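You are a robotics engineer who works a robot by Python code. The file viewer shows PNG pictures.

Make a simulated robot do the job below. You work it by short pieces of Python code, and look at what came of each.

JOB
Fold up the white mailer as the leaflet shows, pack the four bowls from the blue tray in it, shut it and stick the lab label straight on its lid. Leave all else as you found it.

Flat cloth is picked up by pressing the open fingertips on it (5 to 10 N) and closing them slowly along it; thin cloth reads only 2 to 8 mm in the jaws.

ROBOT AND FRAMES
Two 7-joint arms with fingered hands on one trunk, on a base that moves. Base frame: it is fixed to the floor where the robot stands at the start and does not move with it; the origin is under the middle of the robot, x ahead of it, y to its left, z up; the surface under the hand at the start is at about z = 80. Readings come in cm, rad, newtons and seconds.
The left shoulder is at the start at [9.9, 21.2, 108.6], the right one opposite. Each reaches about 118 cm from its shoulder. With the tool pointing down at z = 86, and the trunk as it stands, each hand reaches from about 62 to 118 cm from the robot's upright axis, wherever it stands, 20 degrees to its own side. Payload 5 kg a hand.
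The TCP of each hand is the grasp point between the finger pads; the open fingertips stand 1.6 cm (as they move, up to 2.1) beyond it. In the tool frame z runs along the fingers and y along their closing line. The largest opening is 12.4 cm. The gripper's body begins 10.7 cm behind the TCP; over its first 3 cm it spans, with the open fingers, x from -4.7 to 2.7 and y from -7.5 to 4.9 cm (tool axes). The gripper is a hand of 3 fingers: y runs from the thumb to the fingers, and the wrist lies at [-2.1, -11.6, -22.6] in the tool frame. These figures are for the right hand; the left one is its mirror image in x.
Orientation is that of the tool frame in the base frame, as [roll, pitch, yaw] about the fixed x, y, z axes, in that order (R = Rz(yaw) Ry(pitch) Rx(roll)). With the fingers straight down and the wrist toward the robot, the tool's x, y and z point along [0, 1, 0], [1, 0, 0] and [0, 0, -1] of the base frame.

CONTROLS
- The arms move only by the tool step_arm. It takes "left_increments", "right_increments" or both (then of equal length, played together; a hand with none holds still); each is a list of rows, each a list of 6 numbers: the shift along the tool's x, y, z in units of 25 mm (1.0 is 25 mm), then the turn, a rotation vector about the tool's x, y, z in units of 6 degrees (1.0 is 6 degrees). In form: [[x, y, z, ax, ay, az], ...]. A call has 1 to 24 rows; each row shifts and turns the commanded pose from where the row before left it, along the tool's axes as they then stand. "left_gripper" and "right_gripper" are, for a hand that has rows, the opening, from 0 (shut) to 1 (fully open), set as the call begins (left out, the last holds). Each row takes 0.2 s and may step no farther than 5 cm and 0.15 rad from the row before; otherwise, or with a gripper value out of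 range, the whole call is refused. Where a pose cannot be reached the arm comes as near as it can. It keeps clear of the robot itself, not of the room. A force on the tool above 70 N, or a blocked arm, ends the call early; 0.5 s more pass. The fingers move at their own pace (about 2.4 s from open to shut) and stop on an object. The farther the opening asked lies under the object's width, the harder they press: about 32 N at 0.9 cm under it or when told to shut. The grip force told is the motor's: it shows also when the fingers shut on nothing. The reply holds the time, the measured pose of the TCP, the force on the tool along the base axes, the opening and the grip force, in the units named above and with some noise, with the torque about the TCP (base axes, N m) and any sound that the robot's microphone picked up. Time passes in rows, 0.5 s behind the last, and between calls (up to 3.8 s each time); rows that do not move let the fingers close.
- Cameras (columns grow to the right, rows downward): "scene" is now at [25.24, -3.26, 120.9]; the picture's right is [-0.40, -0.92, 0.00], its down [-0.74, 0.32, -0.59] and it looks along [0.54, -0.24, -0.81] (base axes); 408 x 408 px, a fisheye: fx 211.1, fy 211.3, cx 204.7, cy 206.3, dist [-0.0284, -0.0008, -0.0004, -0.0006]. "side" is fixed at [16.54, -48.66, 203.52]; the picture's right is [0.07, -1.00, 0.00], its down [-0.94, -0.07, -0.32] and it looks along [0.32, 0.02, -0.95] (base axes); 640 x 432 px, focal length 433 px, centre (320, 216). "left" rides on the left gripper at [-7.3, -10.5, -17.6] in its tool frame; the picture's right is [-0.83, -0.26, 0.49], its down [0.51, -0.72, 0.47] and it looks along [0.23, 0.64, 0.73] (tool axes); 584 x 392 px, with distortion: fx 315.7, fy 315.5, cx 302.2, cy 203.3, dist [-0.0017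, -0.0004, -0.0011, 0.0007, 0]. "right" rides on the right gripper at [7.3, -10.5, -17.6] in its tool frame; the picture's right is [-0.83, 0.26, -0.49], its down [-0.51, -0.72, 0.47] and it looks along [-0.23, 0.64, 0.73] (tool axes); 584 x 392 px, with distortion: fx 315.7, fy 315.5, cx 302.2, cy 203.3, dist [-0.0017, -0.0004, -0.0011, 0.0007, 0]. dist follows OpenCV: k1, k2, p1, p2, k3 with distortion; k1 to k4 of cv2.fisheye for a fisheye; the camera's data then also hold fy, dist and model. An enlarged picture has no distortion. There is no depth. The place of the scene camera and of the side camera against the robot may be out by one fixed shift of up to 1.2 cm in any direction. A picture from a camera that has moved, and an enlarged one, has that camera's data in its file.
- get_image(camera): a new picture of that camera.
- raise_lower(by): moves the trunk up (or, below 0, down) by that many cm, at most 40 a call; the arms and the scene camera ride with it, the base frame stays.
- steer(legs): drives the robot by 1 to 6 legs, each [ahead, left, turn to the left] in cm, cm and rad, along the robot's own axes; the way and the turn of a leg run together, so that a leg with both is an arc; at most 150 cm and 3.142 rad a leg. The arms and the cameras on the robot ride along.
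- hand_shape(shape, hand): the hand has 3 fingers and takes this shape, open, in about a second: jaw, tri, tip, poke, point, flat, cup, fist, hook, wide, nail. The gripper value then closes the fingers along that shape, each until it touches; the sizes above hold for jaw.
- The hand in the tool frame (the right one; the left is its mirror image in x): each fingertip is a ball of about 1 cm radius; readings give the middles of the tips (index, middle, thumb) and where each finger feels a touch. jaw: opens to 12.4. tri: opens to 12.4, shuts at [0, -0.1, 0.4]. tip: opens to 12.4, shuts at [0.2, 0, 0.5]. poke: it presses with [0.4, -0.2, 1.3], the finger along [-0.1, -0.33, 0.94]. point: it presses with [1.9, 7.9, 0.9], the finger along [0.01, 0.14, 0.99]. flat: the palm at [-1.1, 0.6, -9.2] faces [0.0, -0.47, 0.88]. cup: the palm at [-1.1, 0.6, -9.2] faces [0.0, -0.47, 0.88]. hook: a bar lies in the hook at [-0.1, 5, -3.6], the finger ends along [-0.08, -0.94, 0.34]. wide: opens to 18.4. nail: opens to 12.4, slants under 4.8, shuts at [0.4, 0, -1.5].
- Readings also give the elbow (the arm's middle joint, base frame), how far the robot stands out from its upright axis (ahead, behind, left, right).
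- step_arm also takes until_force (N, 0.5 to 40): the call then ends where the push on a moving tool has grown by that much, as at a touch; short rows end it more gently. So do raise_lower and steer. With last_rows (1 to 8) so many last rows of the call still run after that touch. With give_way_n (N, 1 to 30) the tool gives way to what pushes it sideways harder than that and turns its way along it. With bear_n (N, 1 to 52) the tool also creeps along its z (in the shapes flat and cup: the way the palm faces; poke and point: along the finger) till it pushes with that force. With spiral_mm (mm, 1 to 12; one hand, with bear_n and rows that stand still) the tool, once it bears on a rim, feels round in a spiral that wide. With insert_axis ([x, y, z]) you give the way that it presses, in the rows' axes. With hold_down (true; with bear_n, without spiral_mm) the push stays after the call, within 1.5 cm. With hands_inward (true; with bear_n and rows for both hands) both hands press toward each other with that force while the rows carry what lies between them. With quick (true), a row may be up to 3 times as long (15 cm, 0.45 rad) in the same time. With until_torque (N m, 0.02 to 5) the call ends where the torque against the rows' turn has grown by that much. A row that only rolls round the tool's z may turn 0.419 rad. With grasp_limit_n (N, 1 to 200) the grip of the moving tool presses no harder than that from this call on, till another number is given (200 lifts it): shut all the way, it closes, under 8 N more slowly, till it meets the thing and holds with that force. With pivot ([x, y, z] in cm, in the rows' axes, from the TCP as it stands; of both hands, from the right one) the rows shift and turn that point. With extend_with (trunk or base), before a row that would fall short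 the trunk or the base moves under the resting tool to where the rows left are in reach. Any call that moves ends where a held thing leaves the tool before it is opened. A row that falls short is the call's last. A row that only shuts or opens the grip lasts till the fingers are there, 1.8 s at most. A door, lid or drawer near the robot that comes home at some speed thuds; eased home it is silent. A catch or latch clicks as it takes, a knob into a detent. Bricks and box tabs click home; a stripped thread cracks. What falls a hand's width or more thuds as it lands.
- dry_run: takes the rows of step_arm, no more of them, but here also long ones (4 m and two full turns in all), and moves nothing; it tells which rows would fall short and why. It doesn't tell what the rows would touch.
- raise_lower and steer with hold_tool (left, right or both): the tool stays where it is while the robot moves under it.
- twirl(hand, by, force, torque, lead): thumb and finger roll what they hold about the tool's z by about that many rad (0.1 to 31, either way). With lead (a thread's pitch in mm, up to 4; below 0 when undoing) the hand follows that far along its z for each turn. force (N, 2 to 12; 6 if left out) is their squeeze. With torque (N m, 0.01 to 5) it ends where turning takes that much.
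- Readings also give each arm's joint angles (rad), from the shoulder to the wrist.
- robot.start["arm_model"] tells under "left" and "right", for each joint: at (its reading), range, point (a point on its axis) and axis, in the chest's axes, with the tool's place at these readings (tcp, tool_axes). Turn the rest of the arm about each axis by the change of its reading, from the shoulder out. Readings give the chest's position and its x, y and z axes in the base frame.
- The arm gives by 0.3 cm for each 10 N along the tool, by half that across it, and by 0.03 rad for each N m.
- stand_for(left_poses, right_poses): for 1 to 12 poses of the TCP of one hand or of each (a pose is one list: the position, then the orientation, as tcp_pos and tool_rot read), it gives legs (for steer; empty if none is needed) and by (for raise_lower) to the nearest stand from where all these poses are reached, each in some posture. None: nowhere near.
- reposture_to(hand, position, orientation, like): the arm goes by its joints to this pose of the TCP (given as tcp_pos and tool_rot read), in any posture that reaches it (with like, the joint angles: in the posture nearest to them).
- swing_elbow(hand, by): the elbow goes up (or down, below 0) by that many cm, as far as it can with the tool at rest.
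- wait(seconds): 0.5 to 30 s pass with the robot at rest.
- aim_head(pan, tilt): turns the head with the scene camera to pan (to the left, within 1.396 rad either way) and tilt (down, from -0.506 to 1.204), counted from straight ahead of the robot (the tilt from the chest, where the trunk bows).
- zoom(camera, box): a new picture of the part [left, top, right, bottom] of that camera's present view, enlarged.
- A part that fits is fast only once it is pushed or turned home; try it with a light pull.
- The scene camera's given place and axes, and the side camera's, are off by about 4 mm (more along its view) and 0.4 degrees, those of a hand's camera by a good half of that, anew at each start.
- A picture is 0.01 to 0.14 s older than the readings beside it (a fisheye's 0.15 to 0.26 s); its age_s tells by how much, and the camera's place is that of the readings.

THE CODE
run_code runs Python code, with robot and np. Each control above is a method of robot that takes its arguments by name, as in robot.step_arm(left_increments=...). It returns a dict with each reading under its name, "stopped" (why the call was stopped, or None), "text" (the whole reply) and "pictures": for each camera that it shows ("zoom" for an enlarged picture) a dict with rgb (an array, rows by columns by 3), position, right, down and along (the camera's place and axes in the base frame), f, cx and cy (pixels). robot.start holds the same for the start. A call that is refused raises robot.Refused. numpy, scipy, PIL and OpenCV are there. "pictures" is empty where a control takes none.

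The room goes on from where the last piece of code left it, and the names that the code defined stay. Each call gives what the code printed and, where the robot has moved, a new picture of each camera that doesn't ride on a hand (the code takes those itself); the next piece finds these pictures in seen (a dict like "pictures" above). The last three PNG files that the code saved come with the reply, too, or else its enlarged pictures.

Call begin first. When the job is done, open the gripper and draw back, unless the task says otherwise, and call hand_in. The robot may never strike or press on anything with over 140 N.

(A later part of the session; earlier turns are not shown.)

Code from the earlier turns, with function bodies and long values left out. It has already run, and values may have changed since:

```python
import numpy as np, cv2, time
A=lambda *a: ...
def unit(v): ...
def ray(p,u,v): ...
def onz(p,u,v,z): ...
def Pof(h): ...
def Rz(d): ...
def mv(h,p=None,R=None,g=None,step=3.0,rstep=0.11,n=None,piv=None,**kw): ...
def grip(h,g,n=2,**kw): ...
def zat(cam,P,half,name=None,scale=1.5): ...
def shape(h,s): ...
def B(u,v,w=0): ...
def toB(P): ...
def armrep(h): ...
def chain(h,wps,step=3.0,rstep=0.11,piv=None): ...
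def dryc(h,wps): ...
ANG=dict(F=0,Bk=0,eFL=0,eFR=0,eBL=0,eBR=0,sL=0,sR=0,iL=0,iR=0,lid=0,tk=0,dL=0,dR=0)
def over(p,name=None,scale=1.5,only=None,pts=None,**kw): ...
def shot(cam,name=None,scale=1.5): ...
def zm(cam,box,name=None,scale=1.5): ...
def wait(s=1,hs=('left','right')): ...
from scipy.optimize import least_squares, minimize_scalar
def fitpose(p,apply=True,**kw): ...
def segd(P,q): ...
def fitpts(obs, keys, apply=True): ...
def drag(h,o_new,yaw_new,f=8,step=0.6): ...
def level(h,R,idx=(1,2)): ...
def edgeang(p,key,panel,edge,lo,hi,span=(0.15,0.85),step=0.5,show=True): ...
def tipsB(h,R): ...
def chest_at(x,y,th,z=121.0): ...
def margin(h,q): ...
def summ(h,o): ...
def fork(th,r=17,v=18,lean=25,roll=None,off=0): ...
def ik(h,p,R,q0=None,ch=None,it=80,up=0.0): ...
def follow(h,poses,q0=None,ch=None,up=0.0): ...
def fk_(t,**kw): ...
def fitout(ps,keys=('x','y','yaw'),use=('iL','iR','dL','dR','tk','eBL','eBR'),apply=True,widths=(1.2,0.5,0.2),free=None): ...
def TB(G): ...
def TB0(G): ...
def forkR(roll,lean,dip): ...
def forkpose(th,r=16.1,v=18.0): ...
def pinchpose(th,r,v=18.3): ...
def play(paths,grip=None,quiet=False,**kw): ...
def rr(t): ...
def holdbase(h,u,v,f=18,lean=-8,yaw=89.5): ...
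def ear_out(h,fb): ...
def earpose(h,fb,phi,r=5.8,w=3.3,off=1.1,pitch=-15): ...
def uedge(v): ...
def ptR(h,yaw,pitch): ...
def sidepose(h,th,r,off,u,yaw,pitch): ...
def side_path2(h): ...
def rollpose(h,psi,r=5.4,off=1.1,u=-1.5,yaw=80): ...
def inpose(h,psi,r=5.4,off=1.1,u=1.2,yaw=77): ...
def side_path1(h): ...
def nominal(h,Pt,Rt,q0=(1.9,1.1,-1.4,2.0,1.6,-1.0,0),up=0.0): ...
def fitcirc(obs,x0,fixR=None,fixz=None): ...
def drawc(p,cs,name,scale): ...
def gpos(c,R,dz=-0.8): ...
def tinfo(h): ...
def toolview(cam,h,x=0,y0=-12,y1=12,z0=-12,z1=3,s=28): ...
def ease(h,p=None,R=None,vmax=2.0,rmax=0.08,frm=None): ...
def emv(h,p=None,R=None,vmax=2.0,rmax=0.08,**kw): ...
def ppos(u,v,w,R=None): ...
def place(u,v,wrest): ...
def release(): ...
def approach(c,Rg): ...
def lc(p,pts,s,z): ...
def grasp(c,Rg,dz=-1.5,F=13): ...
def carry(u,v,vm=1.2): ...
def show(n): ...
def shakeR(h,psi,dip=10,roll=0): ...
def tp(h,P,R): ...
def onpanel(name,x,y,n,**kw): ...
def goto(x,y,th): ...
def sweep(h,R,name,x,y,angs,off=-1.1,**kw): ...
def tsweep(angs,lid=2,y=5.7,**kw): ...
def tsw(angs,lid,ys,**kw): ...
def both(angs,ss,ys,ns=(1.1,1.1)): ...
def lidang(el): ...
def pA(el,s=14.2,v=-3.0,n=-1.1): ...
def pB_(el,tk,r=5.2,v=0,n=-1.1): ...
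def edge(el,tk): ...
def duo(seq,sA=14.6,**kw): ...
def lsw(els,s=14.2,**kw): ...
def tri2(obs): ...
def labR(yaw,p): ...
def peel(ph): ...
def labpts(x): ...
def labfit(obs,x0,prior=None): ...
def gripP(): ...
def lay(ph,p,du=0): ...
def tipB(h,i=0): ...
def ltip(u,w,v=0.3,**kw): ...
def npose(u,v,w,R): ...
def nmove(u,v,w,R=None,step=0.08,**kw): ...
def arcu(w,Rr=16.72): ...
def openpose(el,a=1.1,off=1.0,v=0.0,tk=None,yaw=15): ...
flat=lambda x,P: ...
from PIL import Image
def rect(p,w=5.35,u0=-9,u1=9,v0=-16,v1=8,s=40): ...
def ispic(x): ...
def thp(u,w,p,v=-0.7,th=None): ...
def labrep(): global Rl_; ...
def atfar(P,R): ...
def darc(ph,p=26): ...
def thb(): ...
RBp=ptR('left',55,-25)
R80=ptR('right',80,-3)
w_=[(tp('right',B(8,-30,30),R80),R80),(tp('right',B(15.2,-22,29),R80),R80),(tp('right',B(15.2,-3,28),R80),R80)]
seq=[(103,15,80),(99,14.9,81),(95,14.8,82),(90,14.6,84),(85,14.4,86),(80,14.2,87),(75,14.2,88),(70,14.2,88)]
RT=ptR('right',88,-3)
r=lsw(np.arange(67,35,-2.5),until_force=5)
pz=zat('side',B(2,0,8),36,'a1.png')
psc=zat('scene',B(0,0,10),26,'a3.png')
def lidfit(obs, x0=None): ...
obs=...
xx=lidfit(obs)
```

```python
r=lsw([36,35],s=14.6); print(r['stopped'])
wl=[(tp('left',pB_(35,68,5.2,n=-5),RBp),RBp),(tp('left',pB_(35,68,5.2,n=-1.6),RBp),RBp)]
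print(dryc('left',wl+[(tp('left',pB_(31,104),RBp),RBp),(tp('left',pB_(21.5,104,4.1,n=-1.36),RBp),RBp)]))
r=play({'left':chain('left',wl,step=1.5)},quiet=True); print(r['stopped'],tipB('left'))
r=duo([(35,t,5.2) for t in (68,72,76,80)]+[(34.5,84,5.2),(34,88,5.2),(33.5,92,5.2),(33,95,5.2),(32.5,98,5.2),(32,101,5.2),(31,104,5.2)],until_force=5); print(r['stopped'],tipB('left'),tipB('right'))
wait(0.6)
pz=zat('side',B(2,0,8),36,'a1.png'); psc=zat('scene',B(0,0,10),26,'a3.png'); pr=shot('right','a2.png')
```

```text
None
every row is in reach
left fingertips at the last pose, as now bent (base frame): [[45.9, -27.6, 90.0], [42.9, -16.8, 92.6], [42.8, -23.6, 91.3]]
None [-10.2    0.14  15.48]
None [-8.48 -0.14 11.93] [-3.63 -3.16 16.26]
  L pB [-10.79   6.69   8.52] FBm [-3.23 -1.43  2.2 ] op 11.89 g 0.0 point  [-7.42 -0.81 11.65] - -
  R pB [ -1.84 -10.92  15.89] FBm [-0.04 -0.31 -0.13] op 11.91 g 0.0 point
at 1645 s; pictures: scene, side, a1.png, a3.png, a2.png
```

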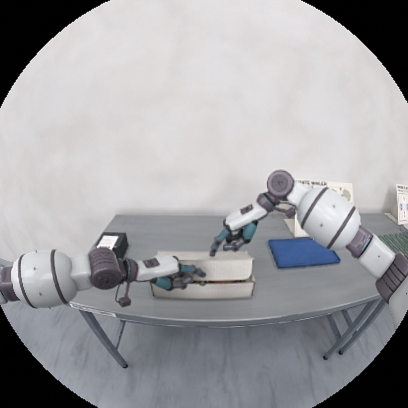

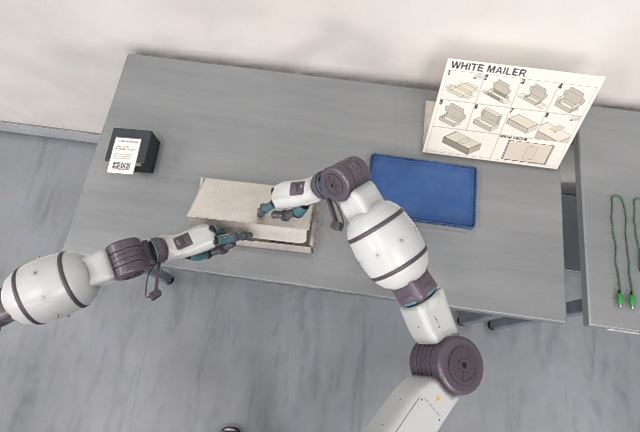

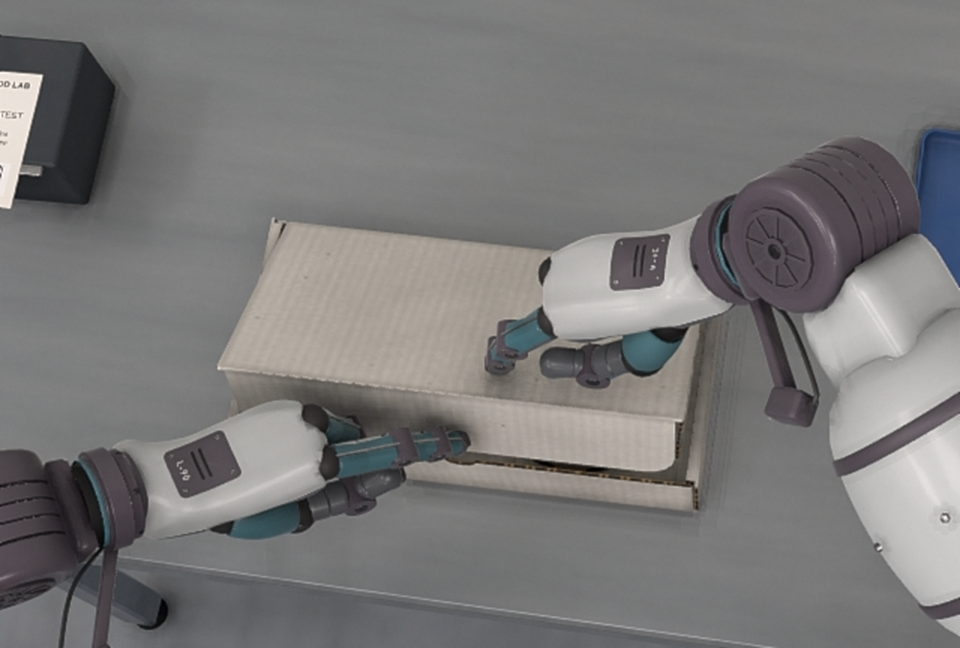

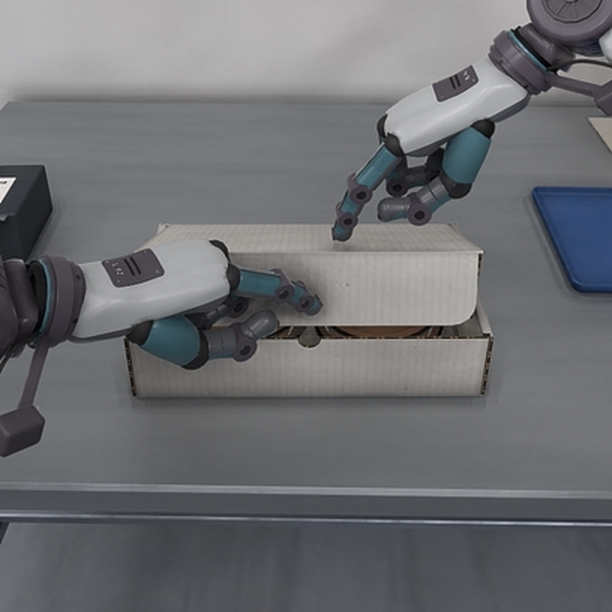

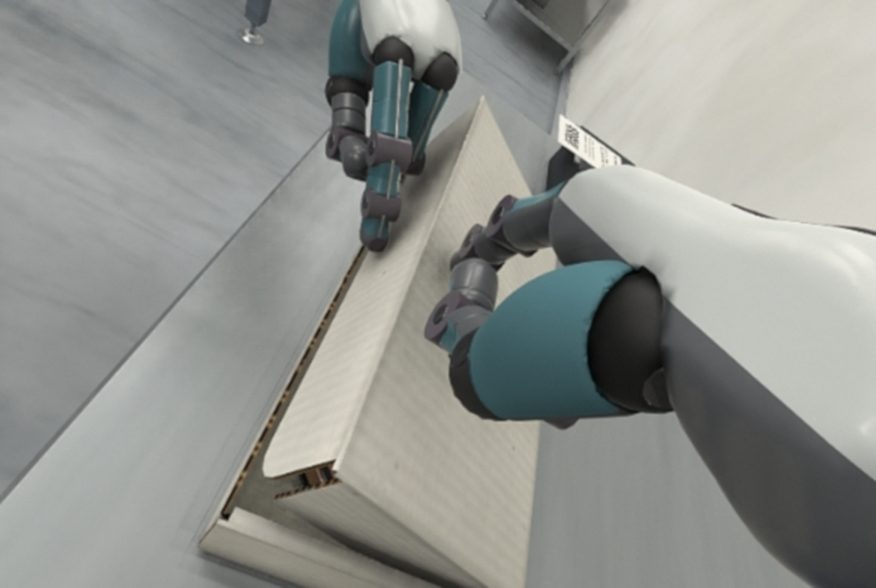

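```python
obs=[(pz,'crease',240,371),(pz,'crease',660,418),(pz,'hinge',300,224),(pz,'hinge',520,245),(pz,'tuck',500,456),(pz,'tuck',630,470),(psc,'crease',260,251),(psc,'crease',460,252),(psc,'tuck',350,326),(psc,'tuck',440,325),(pr,'crease',345,446),(pr,'crease',470,125),(pr,'tuck',275,430),(pr,'tuck',345,290)]
xx=lidfit(obs,xx); ANG['Bk']=xx[0]; ANG['lid']=180-xx[0]-xx[1]; ANG['tk']=xx[2]
print('tuck edge',edge(xx[1],xx[2]),'wall top',toB(onpanel('F',0,7.5,0)))
over(pr,'a1.png',only=['F','tk'])
```

```text
Bk,el,tk [ 89.9  29.9 102.7] res [-0.18 -0.11  0.1   0.35 -0.06  0.01  0.17  0.02  0.16  0.22 -0.04 -0.31  0.01 -0.17  0.02]
tuck edge [-7.96 -0.    8.94] wall top [-8.3 -0.   7.5]
at 1645 s; pictures: a1.png
```

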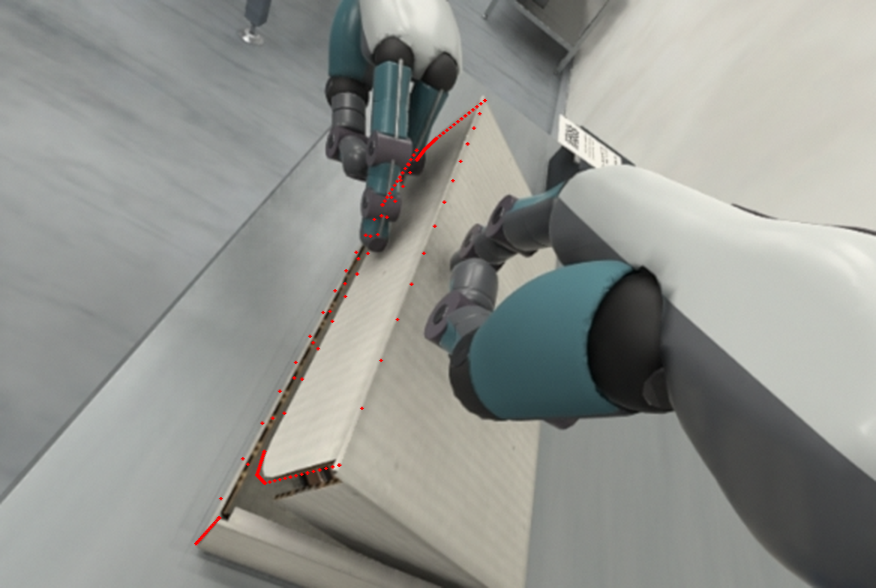

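```python
ANG['Bk']=89.3
Ls=[(-7.9,11.3),(-7.85,10.9),(-7.88,10.55),(-7.92,10.2)]; Es=[29.5,28,26.7,25.5]
r=play({'left':[(tp('left',B(u_,0,w_),RBp),RBp) for u_,w_ in Ls],'right':[(tp('right',pA(e,14.6,n=-0.95),RT),RT) for e in Es]},until_force=4,quiet=True); print(r['stopped'],tipB('left'),tipB('right'))
wait(0.6)
pz=zat('side',B(-6,-8,8),16,'a1.png'); psc=zat('scene',B(0,0,10),26,'a3.png'); pr=shot('right','a2.png')
```

```text
None [-7.84 -0.08 10.08] [-4.35 -3.02 14.66]
  L pB [-10.29   6.9    6.72] FBm [-4.51  0.35  1.55] op 11.89 g 0.1 point  [-6.8  -0.52  9.76] - -
  R pB [ -2.62 -10.81  14.28] FBm [ 0.1  -0.31 -0.2 ] op 11.91 g 0.0 point
at 1647 s; pictures: scene, side, a1.png, a3.png, a2.png
```

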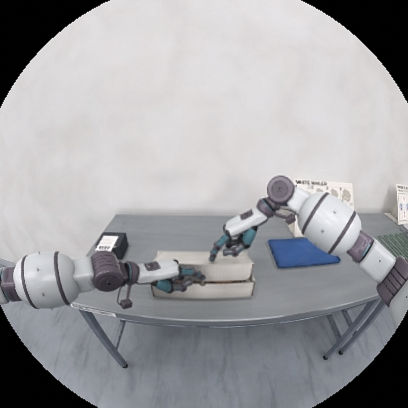

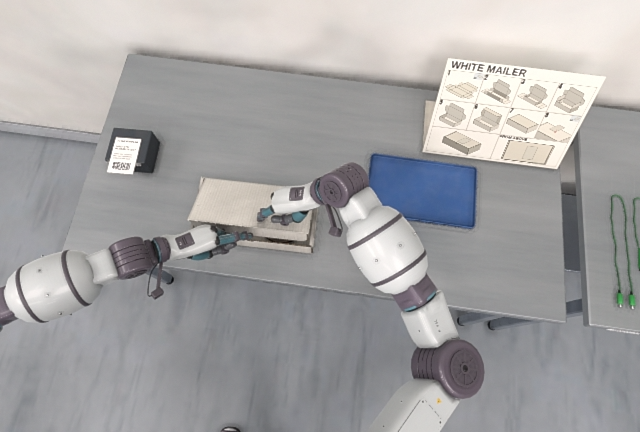

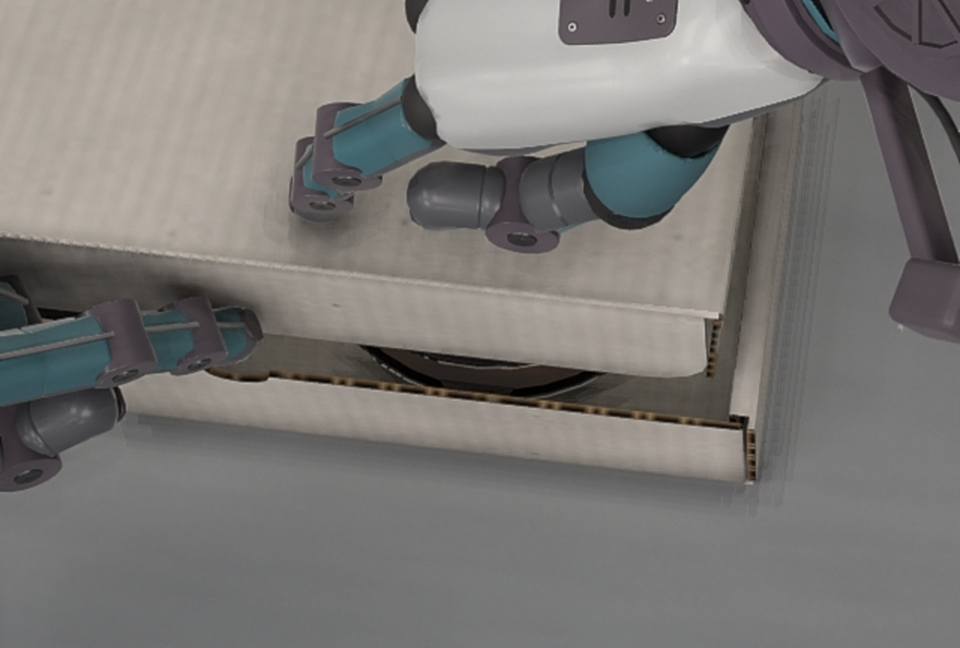

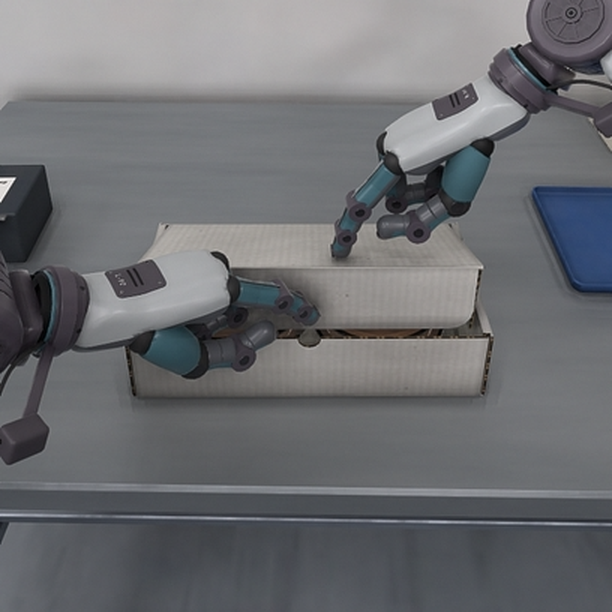

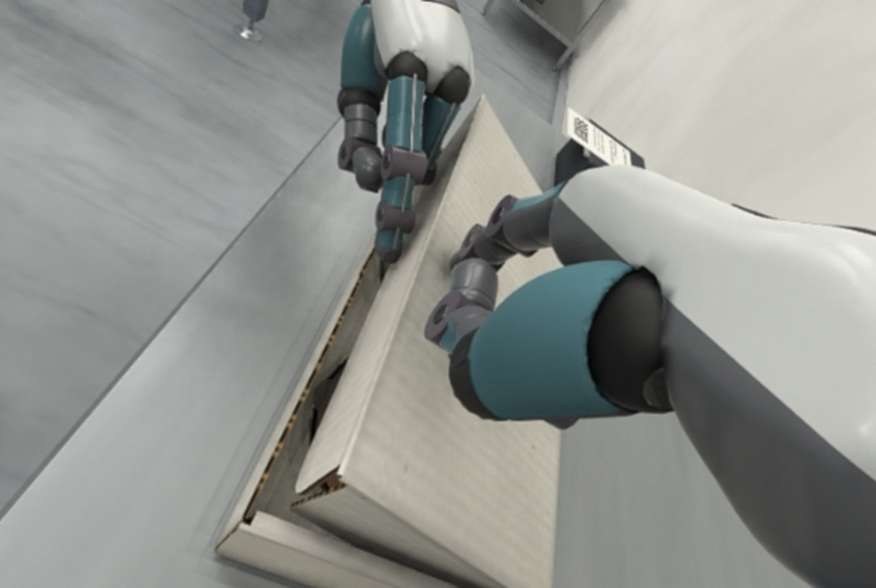

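```python
Ls=[(-8.05,10.1),(-8.2,9.95),(-8.35,9.8),(-8.5,9.65),(-8.6,9.55)]; Es=[24,23,22,21,20]
r=play({'left':[(tp('left',B(u_,0,w_),RBp),RBp) for u_,w_ in Ls],'right':[(tp('right',pA(e,14.6,n=-0.95),RT),RT) for e in Es]},until_force=5,quiet=True); print(r['stopped'],tipB('left'),tipB('right'))
wait(0.6)
pz=zat('side',B(-6,-8,8),16,'a1.png'); psc=zat('scene',B(0,0,10),26,'a3.png'); pr=shot('right','a2.png')
```

```text
None [-8.58  0.09  9.22] [-4.64 -3.   13.91]
  L pB [-11.14   6.84   6.06] FBm [-2.79  0.77 -0.93] op 0.0 g 0.1 point  [-7.57 -0.72  9.03] - -
  R pB [ -3.19 -10.79  13.48] FBm [ 0.94 -1.45  2.36] op 0.0 g 0.1 point  [-5.09 -2.52 13.13] - -
at 1650 s; pictures: scene, side, a1.png, a3.png, a2.png
```

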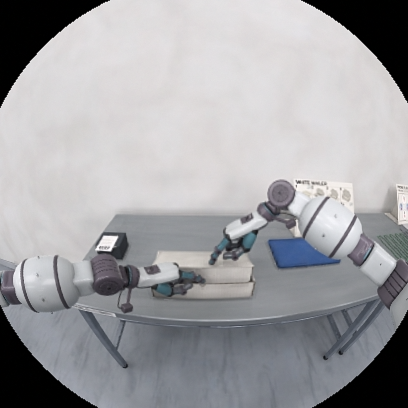

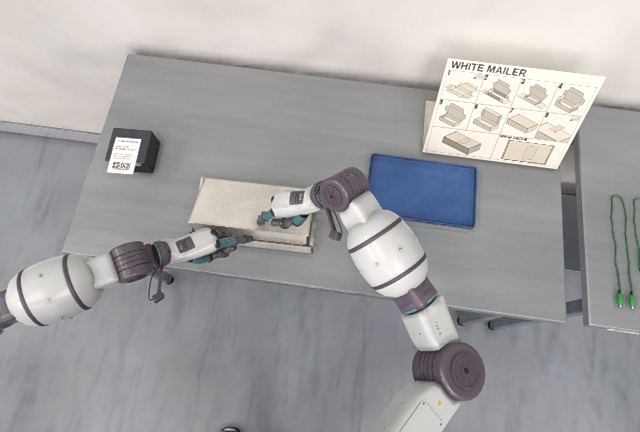

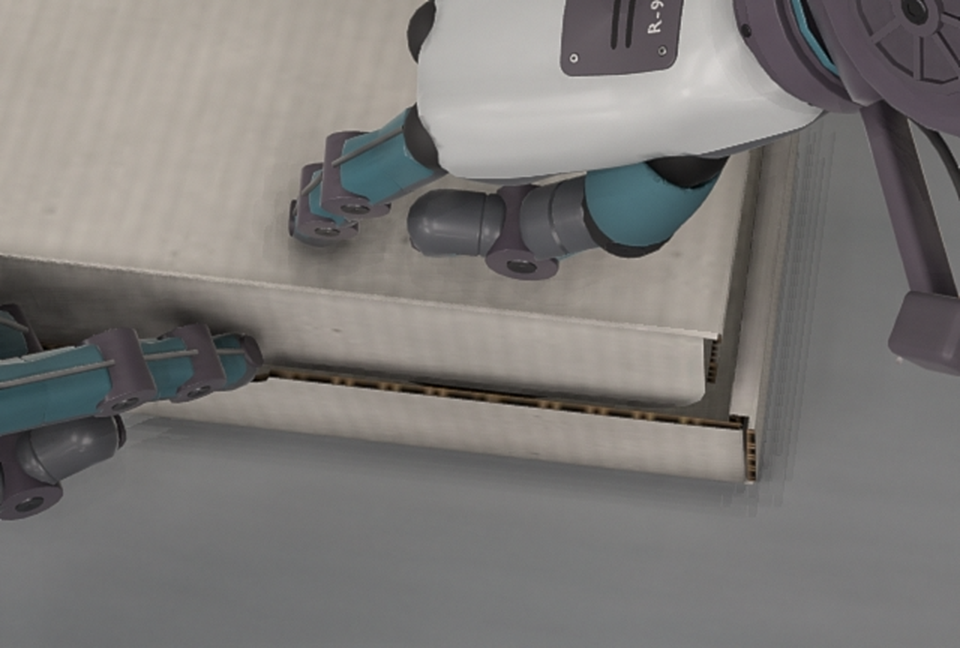

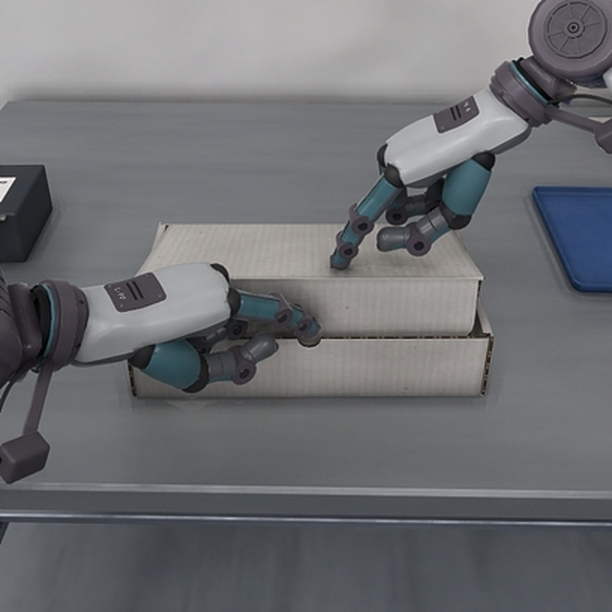

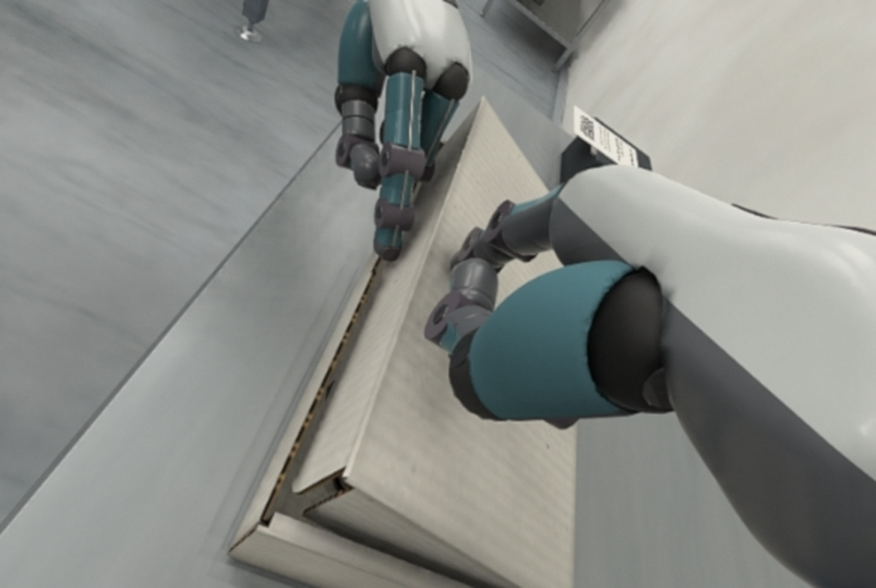

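```python
r=play({'left':chain('left',[(tp('left',B(-9.6,0,9.9),RBp),RBp)],step=0.25)},quiet=True)
r=play({'left':chain('left',[(tp('left',B(-16,6,14),RBp),RBp)],step=1.5)},quiet=True); wait(0.6)
pr=shot('right','a1.png')
r=lsw(np.arange(19,5,-1.0),s=14.6,until_force=6); print(r['stopped'],tipB('right')); wait(0.6,('right',))
psc=zat('scene',B(0,0,10),26,'a3.png'); pr=shot('right','a2.png')
```

```text
L pB [-18.49  12.73  10.74] FBm [-0.23  0.23 -0.29] op 11.91 g 0.0 point  
  R pB [ -3.19 -10.78  13.43] FBm [0.75 0.02 1.77] op 11.9 g 0.0 point  [-5.39 -2.44 13.05] - -
None [-5.72 -3.16 10.01]
  R pB [ -4.07 -10.95   9.64] FBm [ 0.03 -0.72  1.44] op 0.02 g 0.1 point  [-5.86 -3.14  9.16] - -
at 1657 s; pictures: scene, side, a1.png, a3.png, a2.png
```

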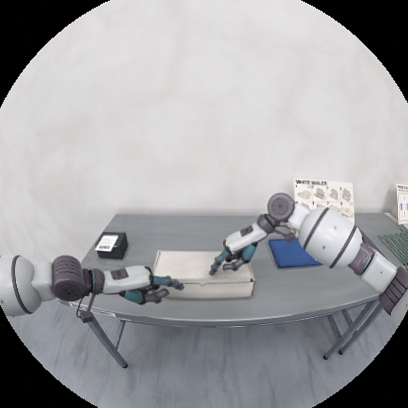

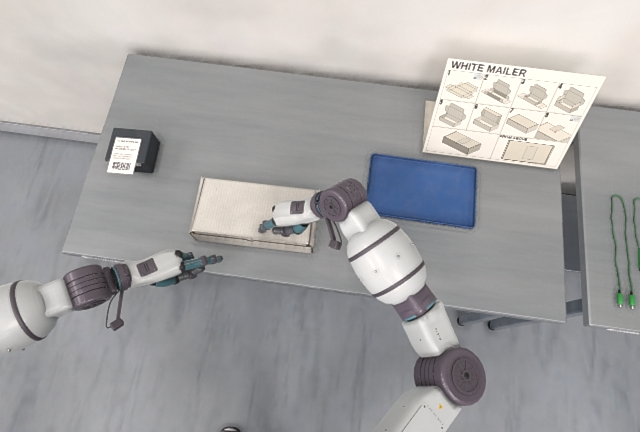

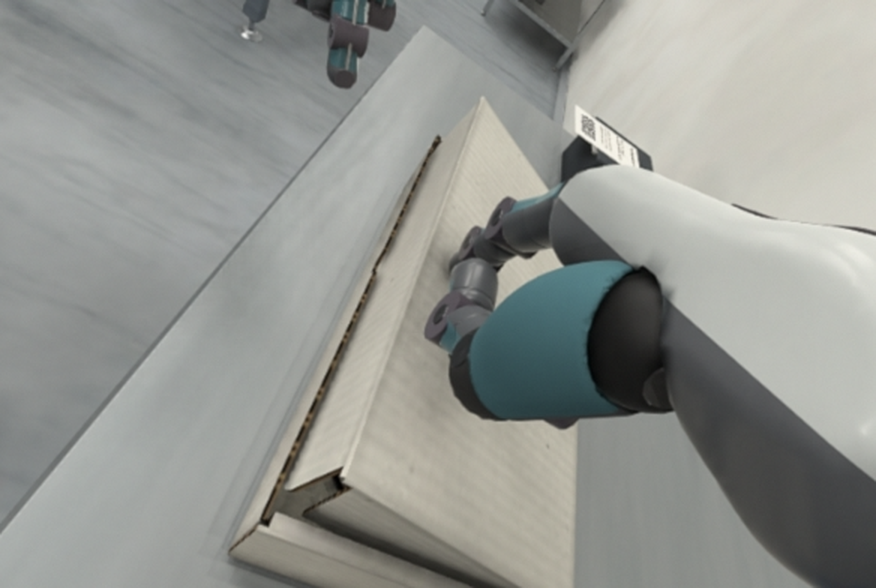

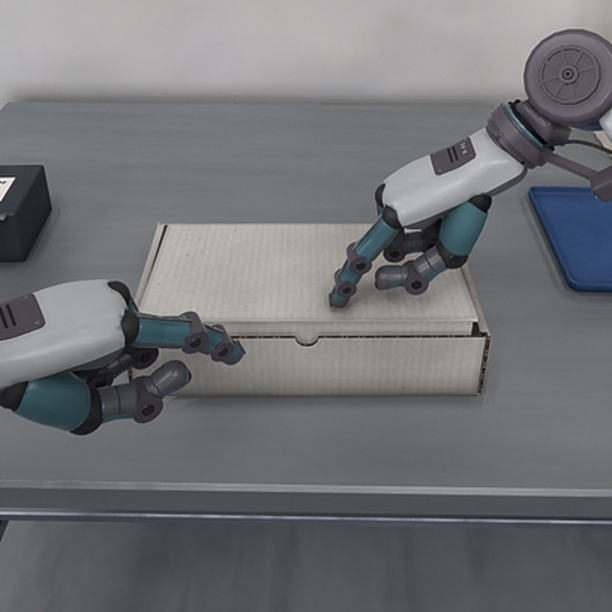

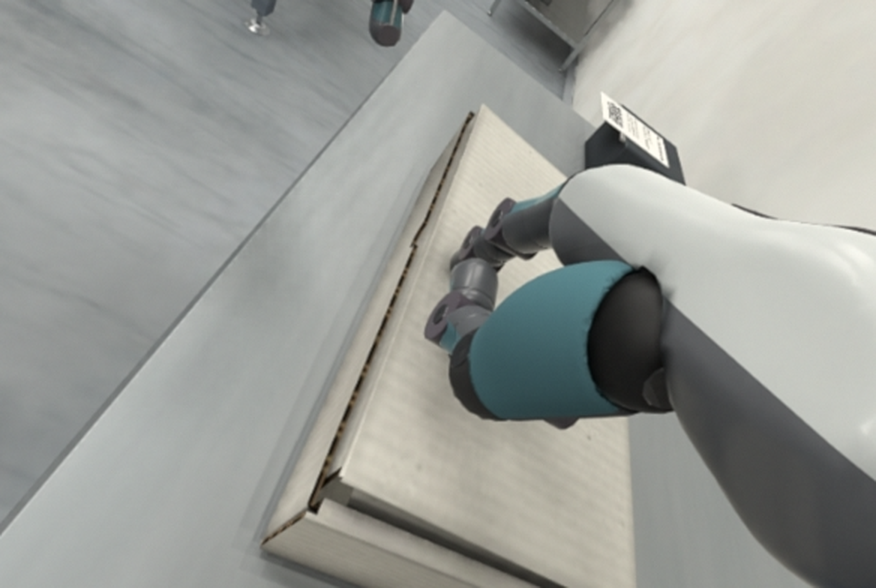

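```python
r=lsw(np.arange(5,-3.1,-0.5),s=14.6,until_force=6); print(r['stopped'],tipB('right')); print(r['text'][:400]); wait(1.0,('right',))
pr=shot('right','a1.png')
r=mv('right',Pof('right')+A(0,0,1.5),RT,step=0.2,quiet=True)
r=play({'right':chain('right',[(tp('right',B(-4,-6,13),RT),RT),(tp('right',B(0,-26,18),ptR('right',80,-25)),ptR('right',80,-25))],step=2)},quiet=True); wait(2,('right',))
psc=zat('scene',B(0,0,8),24,'a3.png'); pr=zat('right',B(0,0,6),26,'a2.png')
```

```text
None [-6.45 -2.91  8.23]
t: 1661.5
left_tcp_pos: [36.67, -14.48, 91.01]
left_tool_rot: [2.702, -0.002, 0.571]
left_ft_force: [0.4, 0.8, -0.4]
left_wrist_torque: [0.03, -0.01, 0.01]
left_opening: 11.91
left_grasp_force: 0.0
left_shape: point
left_fingertips: [[-1.89, 7.7, -0.03], [1.35, -0.94, -6.98], [-2.27, 3.67, -3.32]]
left_joint angles: [1.639, 1.251, -1.4, 2.248, 1.176, -0.375, 0.134]
left_elbow: [2.92, 40.0, 112.68]
  R pB [ -4.87 -10.71   7.72] FBm [-0.61  1.08  5.76] op 0.0 g 0.1 point  [-6.34 -2.89  7.55] - -
  R pB [  0.62 -33.34  14.67] FBm [ 0.22 -0.02 -0.03] op 11.9 g 0.1 point
at 1670 s; pictures: scene, side, a1.png, a3.png, a2.png
```

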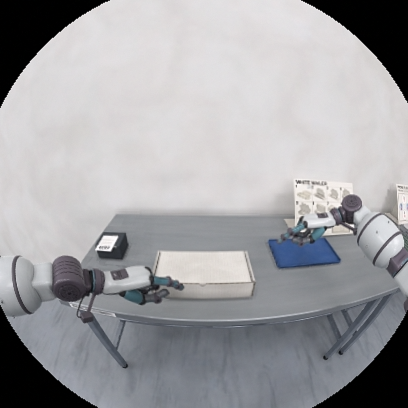

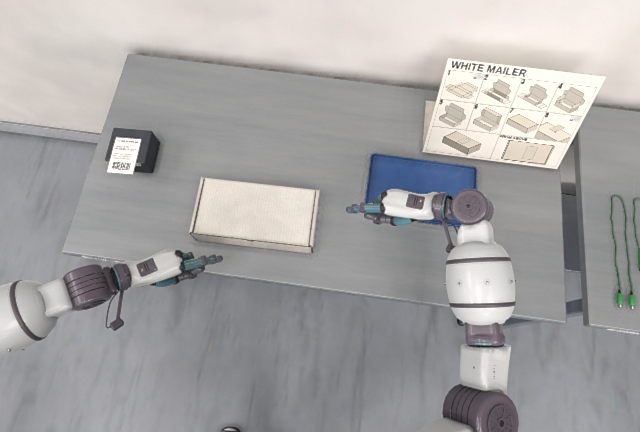

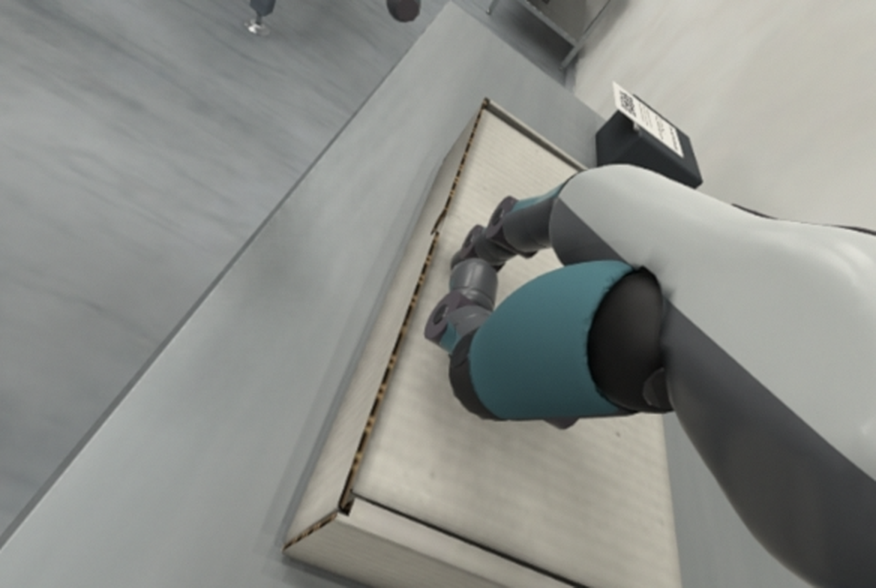

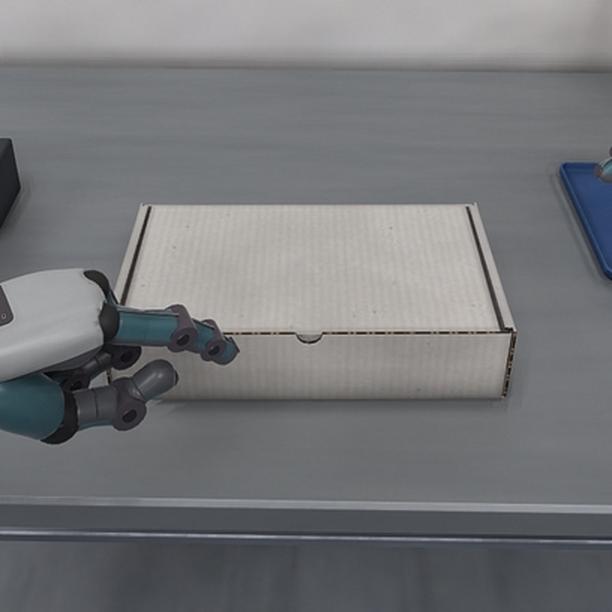

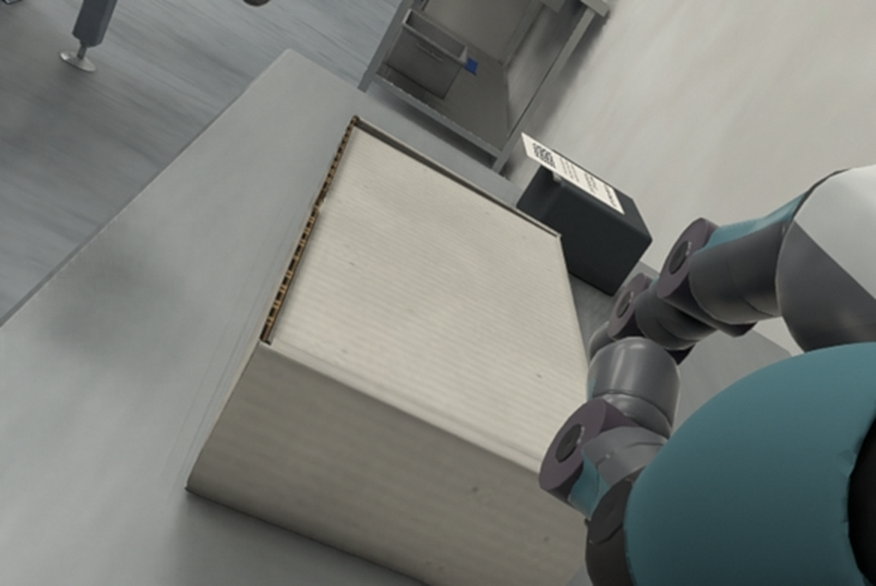

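```python
r=mv('left',A(48,0,98),labR(-15,50),step=2.5,quiet=True); print(r['stopped'])
shape('left','jaw')
plid=zat('side',B(0,0,7.7),22); Image.fromarray(rect(plid,w=7.7,u0=-11,u1=11,v0=-20,v1=20,s=25)).save('a1.png')
lf=zm('side',[495,125,575,175],'a2.png')
lf2=zm('side',[420,55,610,175],'a3.png')
```

```text
None
at 1673 s; pictures: scene, side, a1.png, a2.png, a3.png
```

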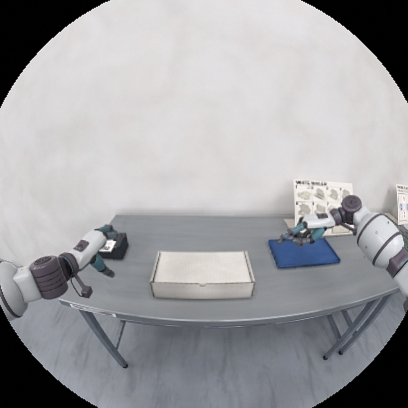

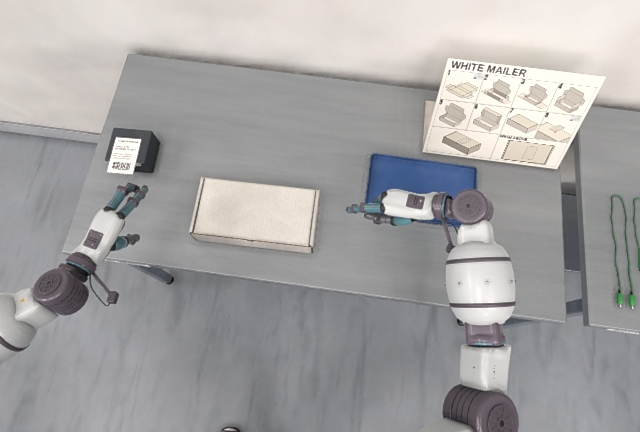

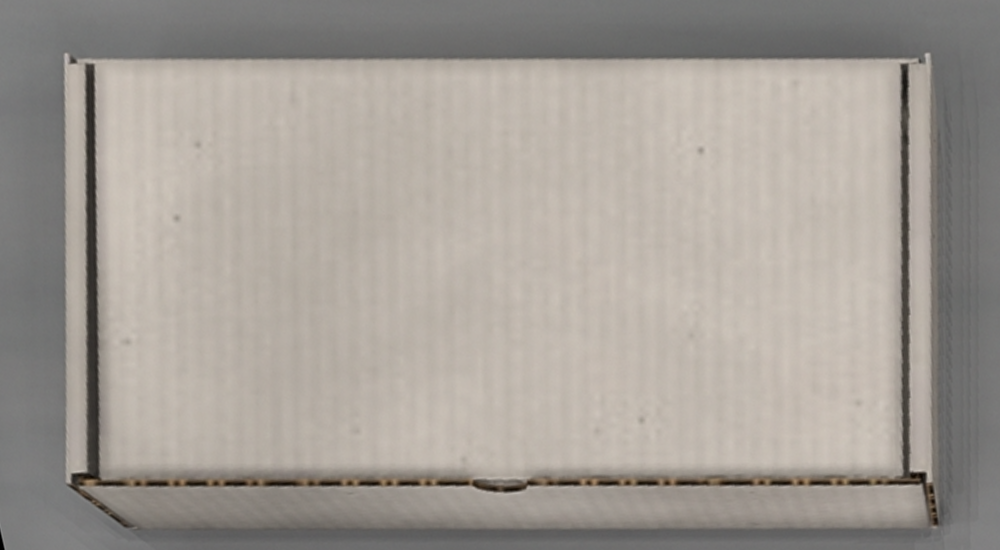

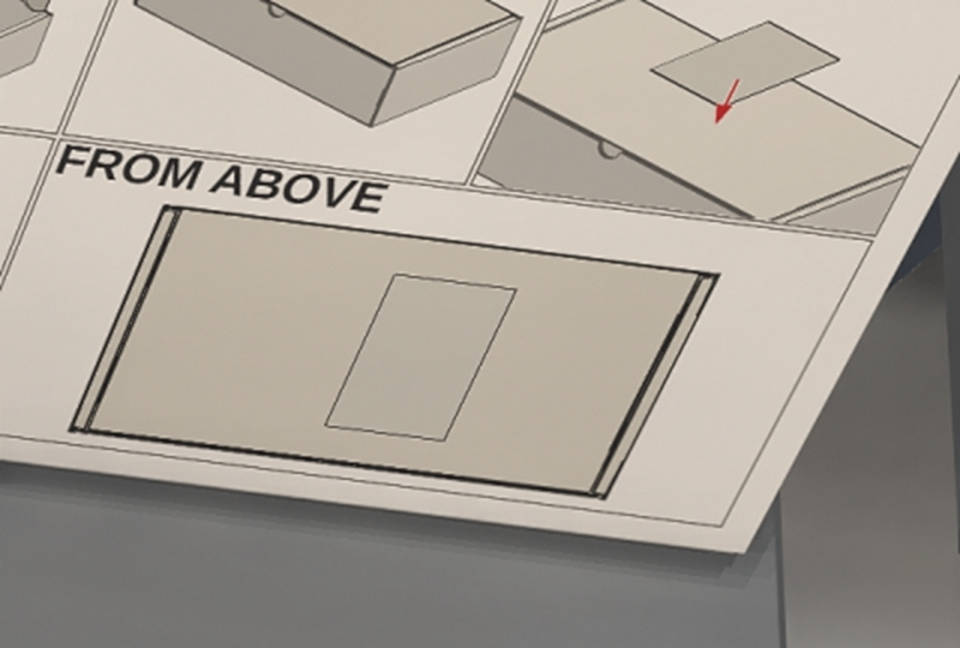

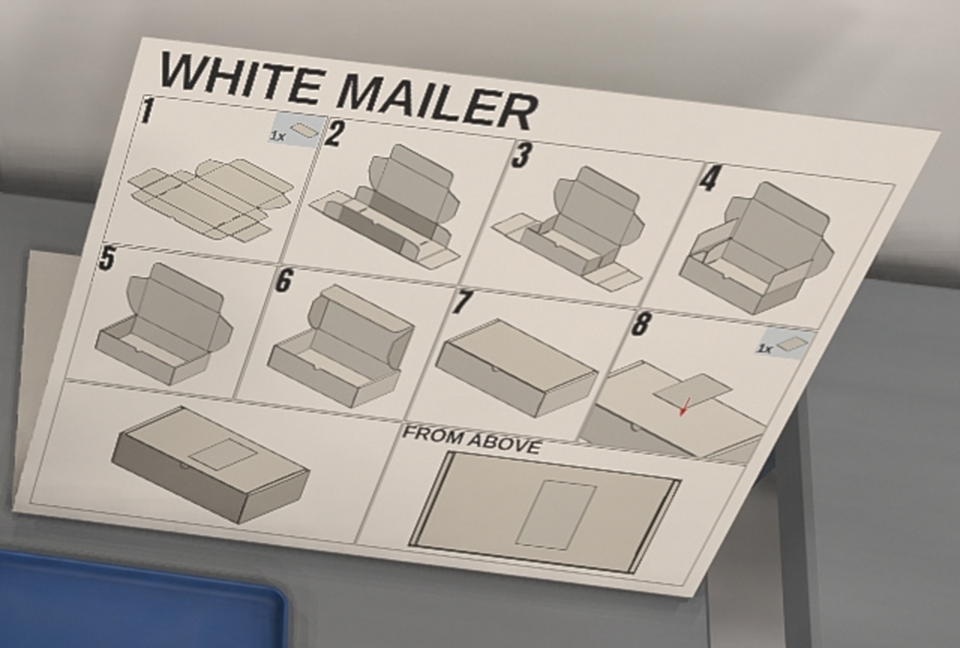

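```python
pdl=zat('side',A(71,12.4,88),14,'a1.png')
cs_={k:onz(pdl,u/1.5,v/1.5,87.43) for k,(u,v) in dict(FL=(370,188),FR=(650,211),NR=(555,601),NL=(267,576)).items()}
print({k:np.round(v,2) for k,v in cs_.items()})
Nn=(cs_['NL']+cs_['NR'])/2; Ff=(cs_['FL']+cs_['FR'])/2; LY=np.degrees(np.arctan2(*(Ff-Nn)[1::-1])); print(Nn,Ff,LY,np.linalg.norm(Ff-Nn))
RG=labR(LY,26); Pg=Nn+Rz(LY)@A(1.5,0.0,0)-RG@A(0,-0.15,0.42)
r=play({'left':chain('left',[(Pg+Rz(LY)@A(-7,0,3),RG)],step=2.0)},grip={'left':0.25},quiet=True); print(r['stopped'])
r=mv('left',Pg+Rz(LY)@A(-4.5,0,0),RG,step=1.0); armrep('left')
pl=shot('left','a2.png')
```

```text
{'FL': array([75.27, 16.77, 87.43]), 'FR': array([75.14,  9.09, 87.43]), 'NR': array([63.63,  9.21, 87.43]), 'NL': array([63.78, 16.9 , 87.43])}
[63.7  13.06 87.43] [75.2  12.93 87.43] -0.6238507511122393 11.501699725589638
None
  L pB [ 3.98 41.34  7.43] FB [-0.12  0.5   0.2 ] op 3.19 g 0.0 jaw  
  R pB [  0.64 -33.38  14.63] FB [-0.43  0.68  0.4 ] op 11.9 g 0.0 point  
left q [ 0.86  1.05 -0.7   1.77 -1.12 -0.66  2.13] elbow [-2.94 36.33 96.57] wrist [35.04 15.61 87.02] fk err [-0.06  0.05 -0.13]
at 1676 s; pictures: scene, side, a1.png, a2.png
```

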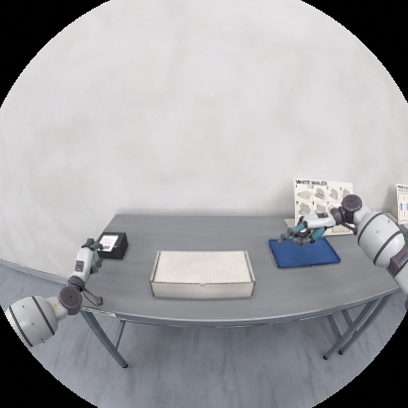

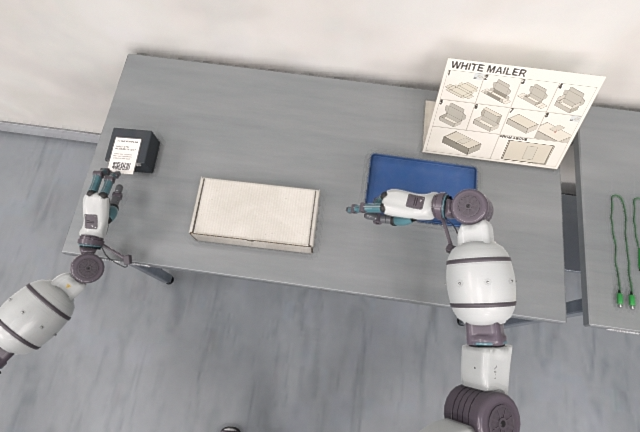

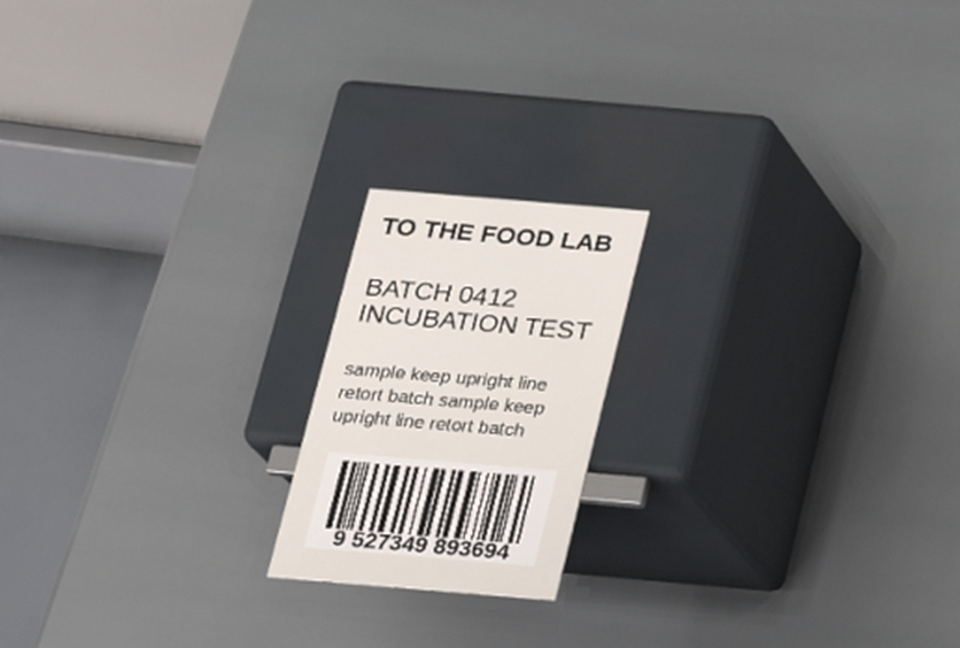

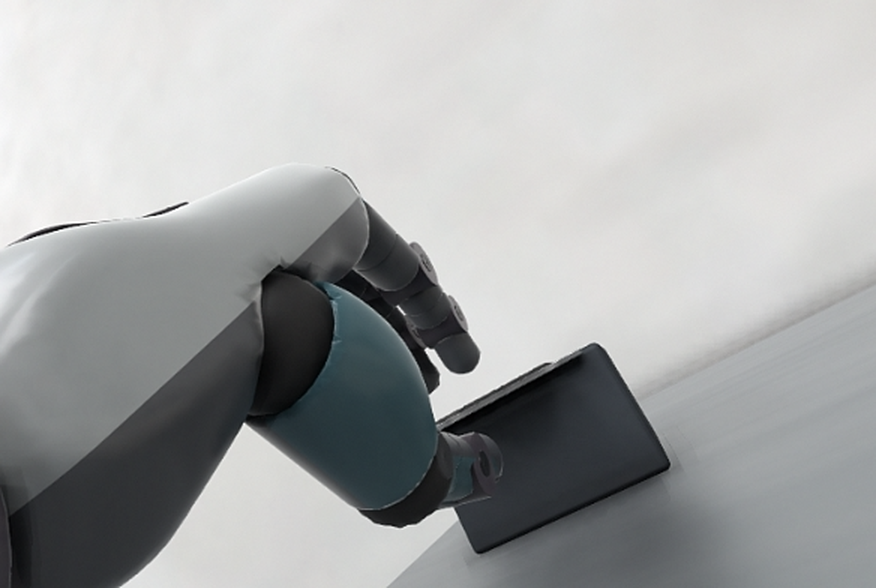

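```python
r=mv('left',Pg,RG,step=0.5,until_force=3); print(r['stopped'])
grip('left',0.1,n=4,grasp_limit_n=8); grip('left',0.0,n=5,grasp_limit_n=8); tinfo('left')
def parc(ph): return (Pg+Rz(LY)@A(10-10*np.cos(np.radians(ph)),0,10*np.sin(np.radians(ph))),RG)
r=play({'left':[parc(p_) for p_ in np.arange(2,35,2.0)]},until_force=5); print(r['stopped']); tinfo('left')
r=mv('left',Pof('left')+A(-1,0,3),RG,step=0.5,quiet=True); tinfo('left')
pl=shot('left','a2.png'); pz=zat('side',A(71,12.4,90),14,'a1.png')
```

```text
L pB [ 8.49 41.58  7.61] FB [-0.1  0.1  0. ] op 3.19 g 0.1 jaw  
  R pB [  0.65 -33.37  14.64] FB [0.1 0.1 0.5] op 11.9 g 0.0 point  
None
  L pB [ 8.47 41.6   7.63] FBm [-0.14  0.17  0.01] op 1.22 g 0.1 jaw  
  R pB [  0.64 -33.37  14.67] FBm [-0.06 -0.11  0.  ] op 11.9 g 0.0 point  
  L pB [ 8.45 41.5   7.59] FBm [ 0.15 -0.09  0.71] op 0.11 g 8.0 jaw  [ 9.26 40.63  7.5 ] [ 9.21 43.14  7.39] [ 7.3  41.38  7.37]
  R pB [  0.63 -33.36  14.67] FBm [0.02 0.01 0.05] op 11.9 g 0.1 point  
  touch(tool) [[-0.9, 0.26, 0.74], [1.61, 0.18, 0.82], [-0.08, -0.7, -0.95]] tips [[-0.9, 0.75, 0.48], [1.59, 0.91, 0.38], [-0.03, -1.09, 0.29]]
  L pB [10.28 41.49 13.32] FB [ 0.87  0.64 -0.2 ] op 0.01 g 8.3 jaw  [10.64 40.65 13.07] [10.63 43.02 13.11] [10.51 41.39 13.08]
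  R pB [  0.64 -33.37  14.67] FB [-0.25 -1.21 -0.2 ] op 11.9 g 0.0 point  
None
  touch(tool) [[-0.86, -0.08, 0.4], [1.51, -0.01, 0.45], [-0.11, -0.12, 0.31]] tips [[-0.89, 0.72, 0.48], [1.5, 0.88, 0.41], [-0.13, -0.96, 0.31]]
  touch(tool) [[-0.89, -0.18, 0.41], [1.47, 0.14, 0.43], [-0.06, -0.07, 0.32]] tips [[-0.89, 0.72, 0.48], [1.5, 0.88, 0.41], [-0.13, -0.96, 0.31]]
at 1688 s; pictures: scene, side, a2.png, a1.png
```

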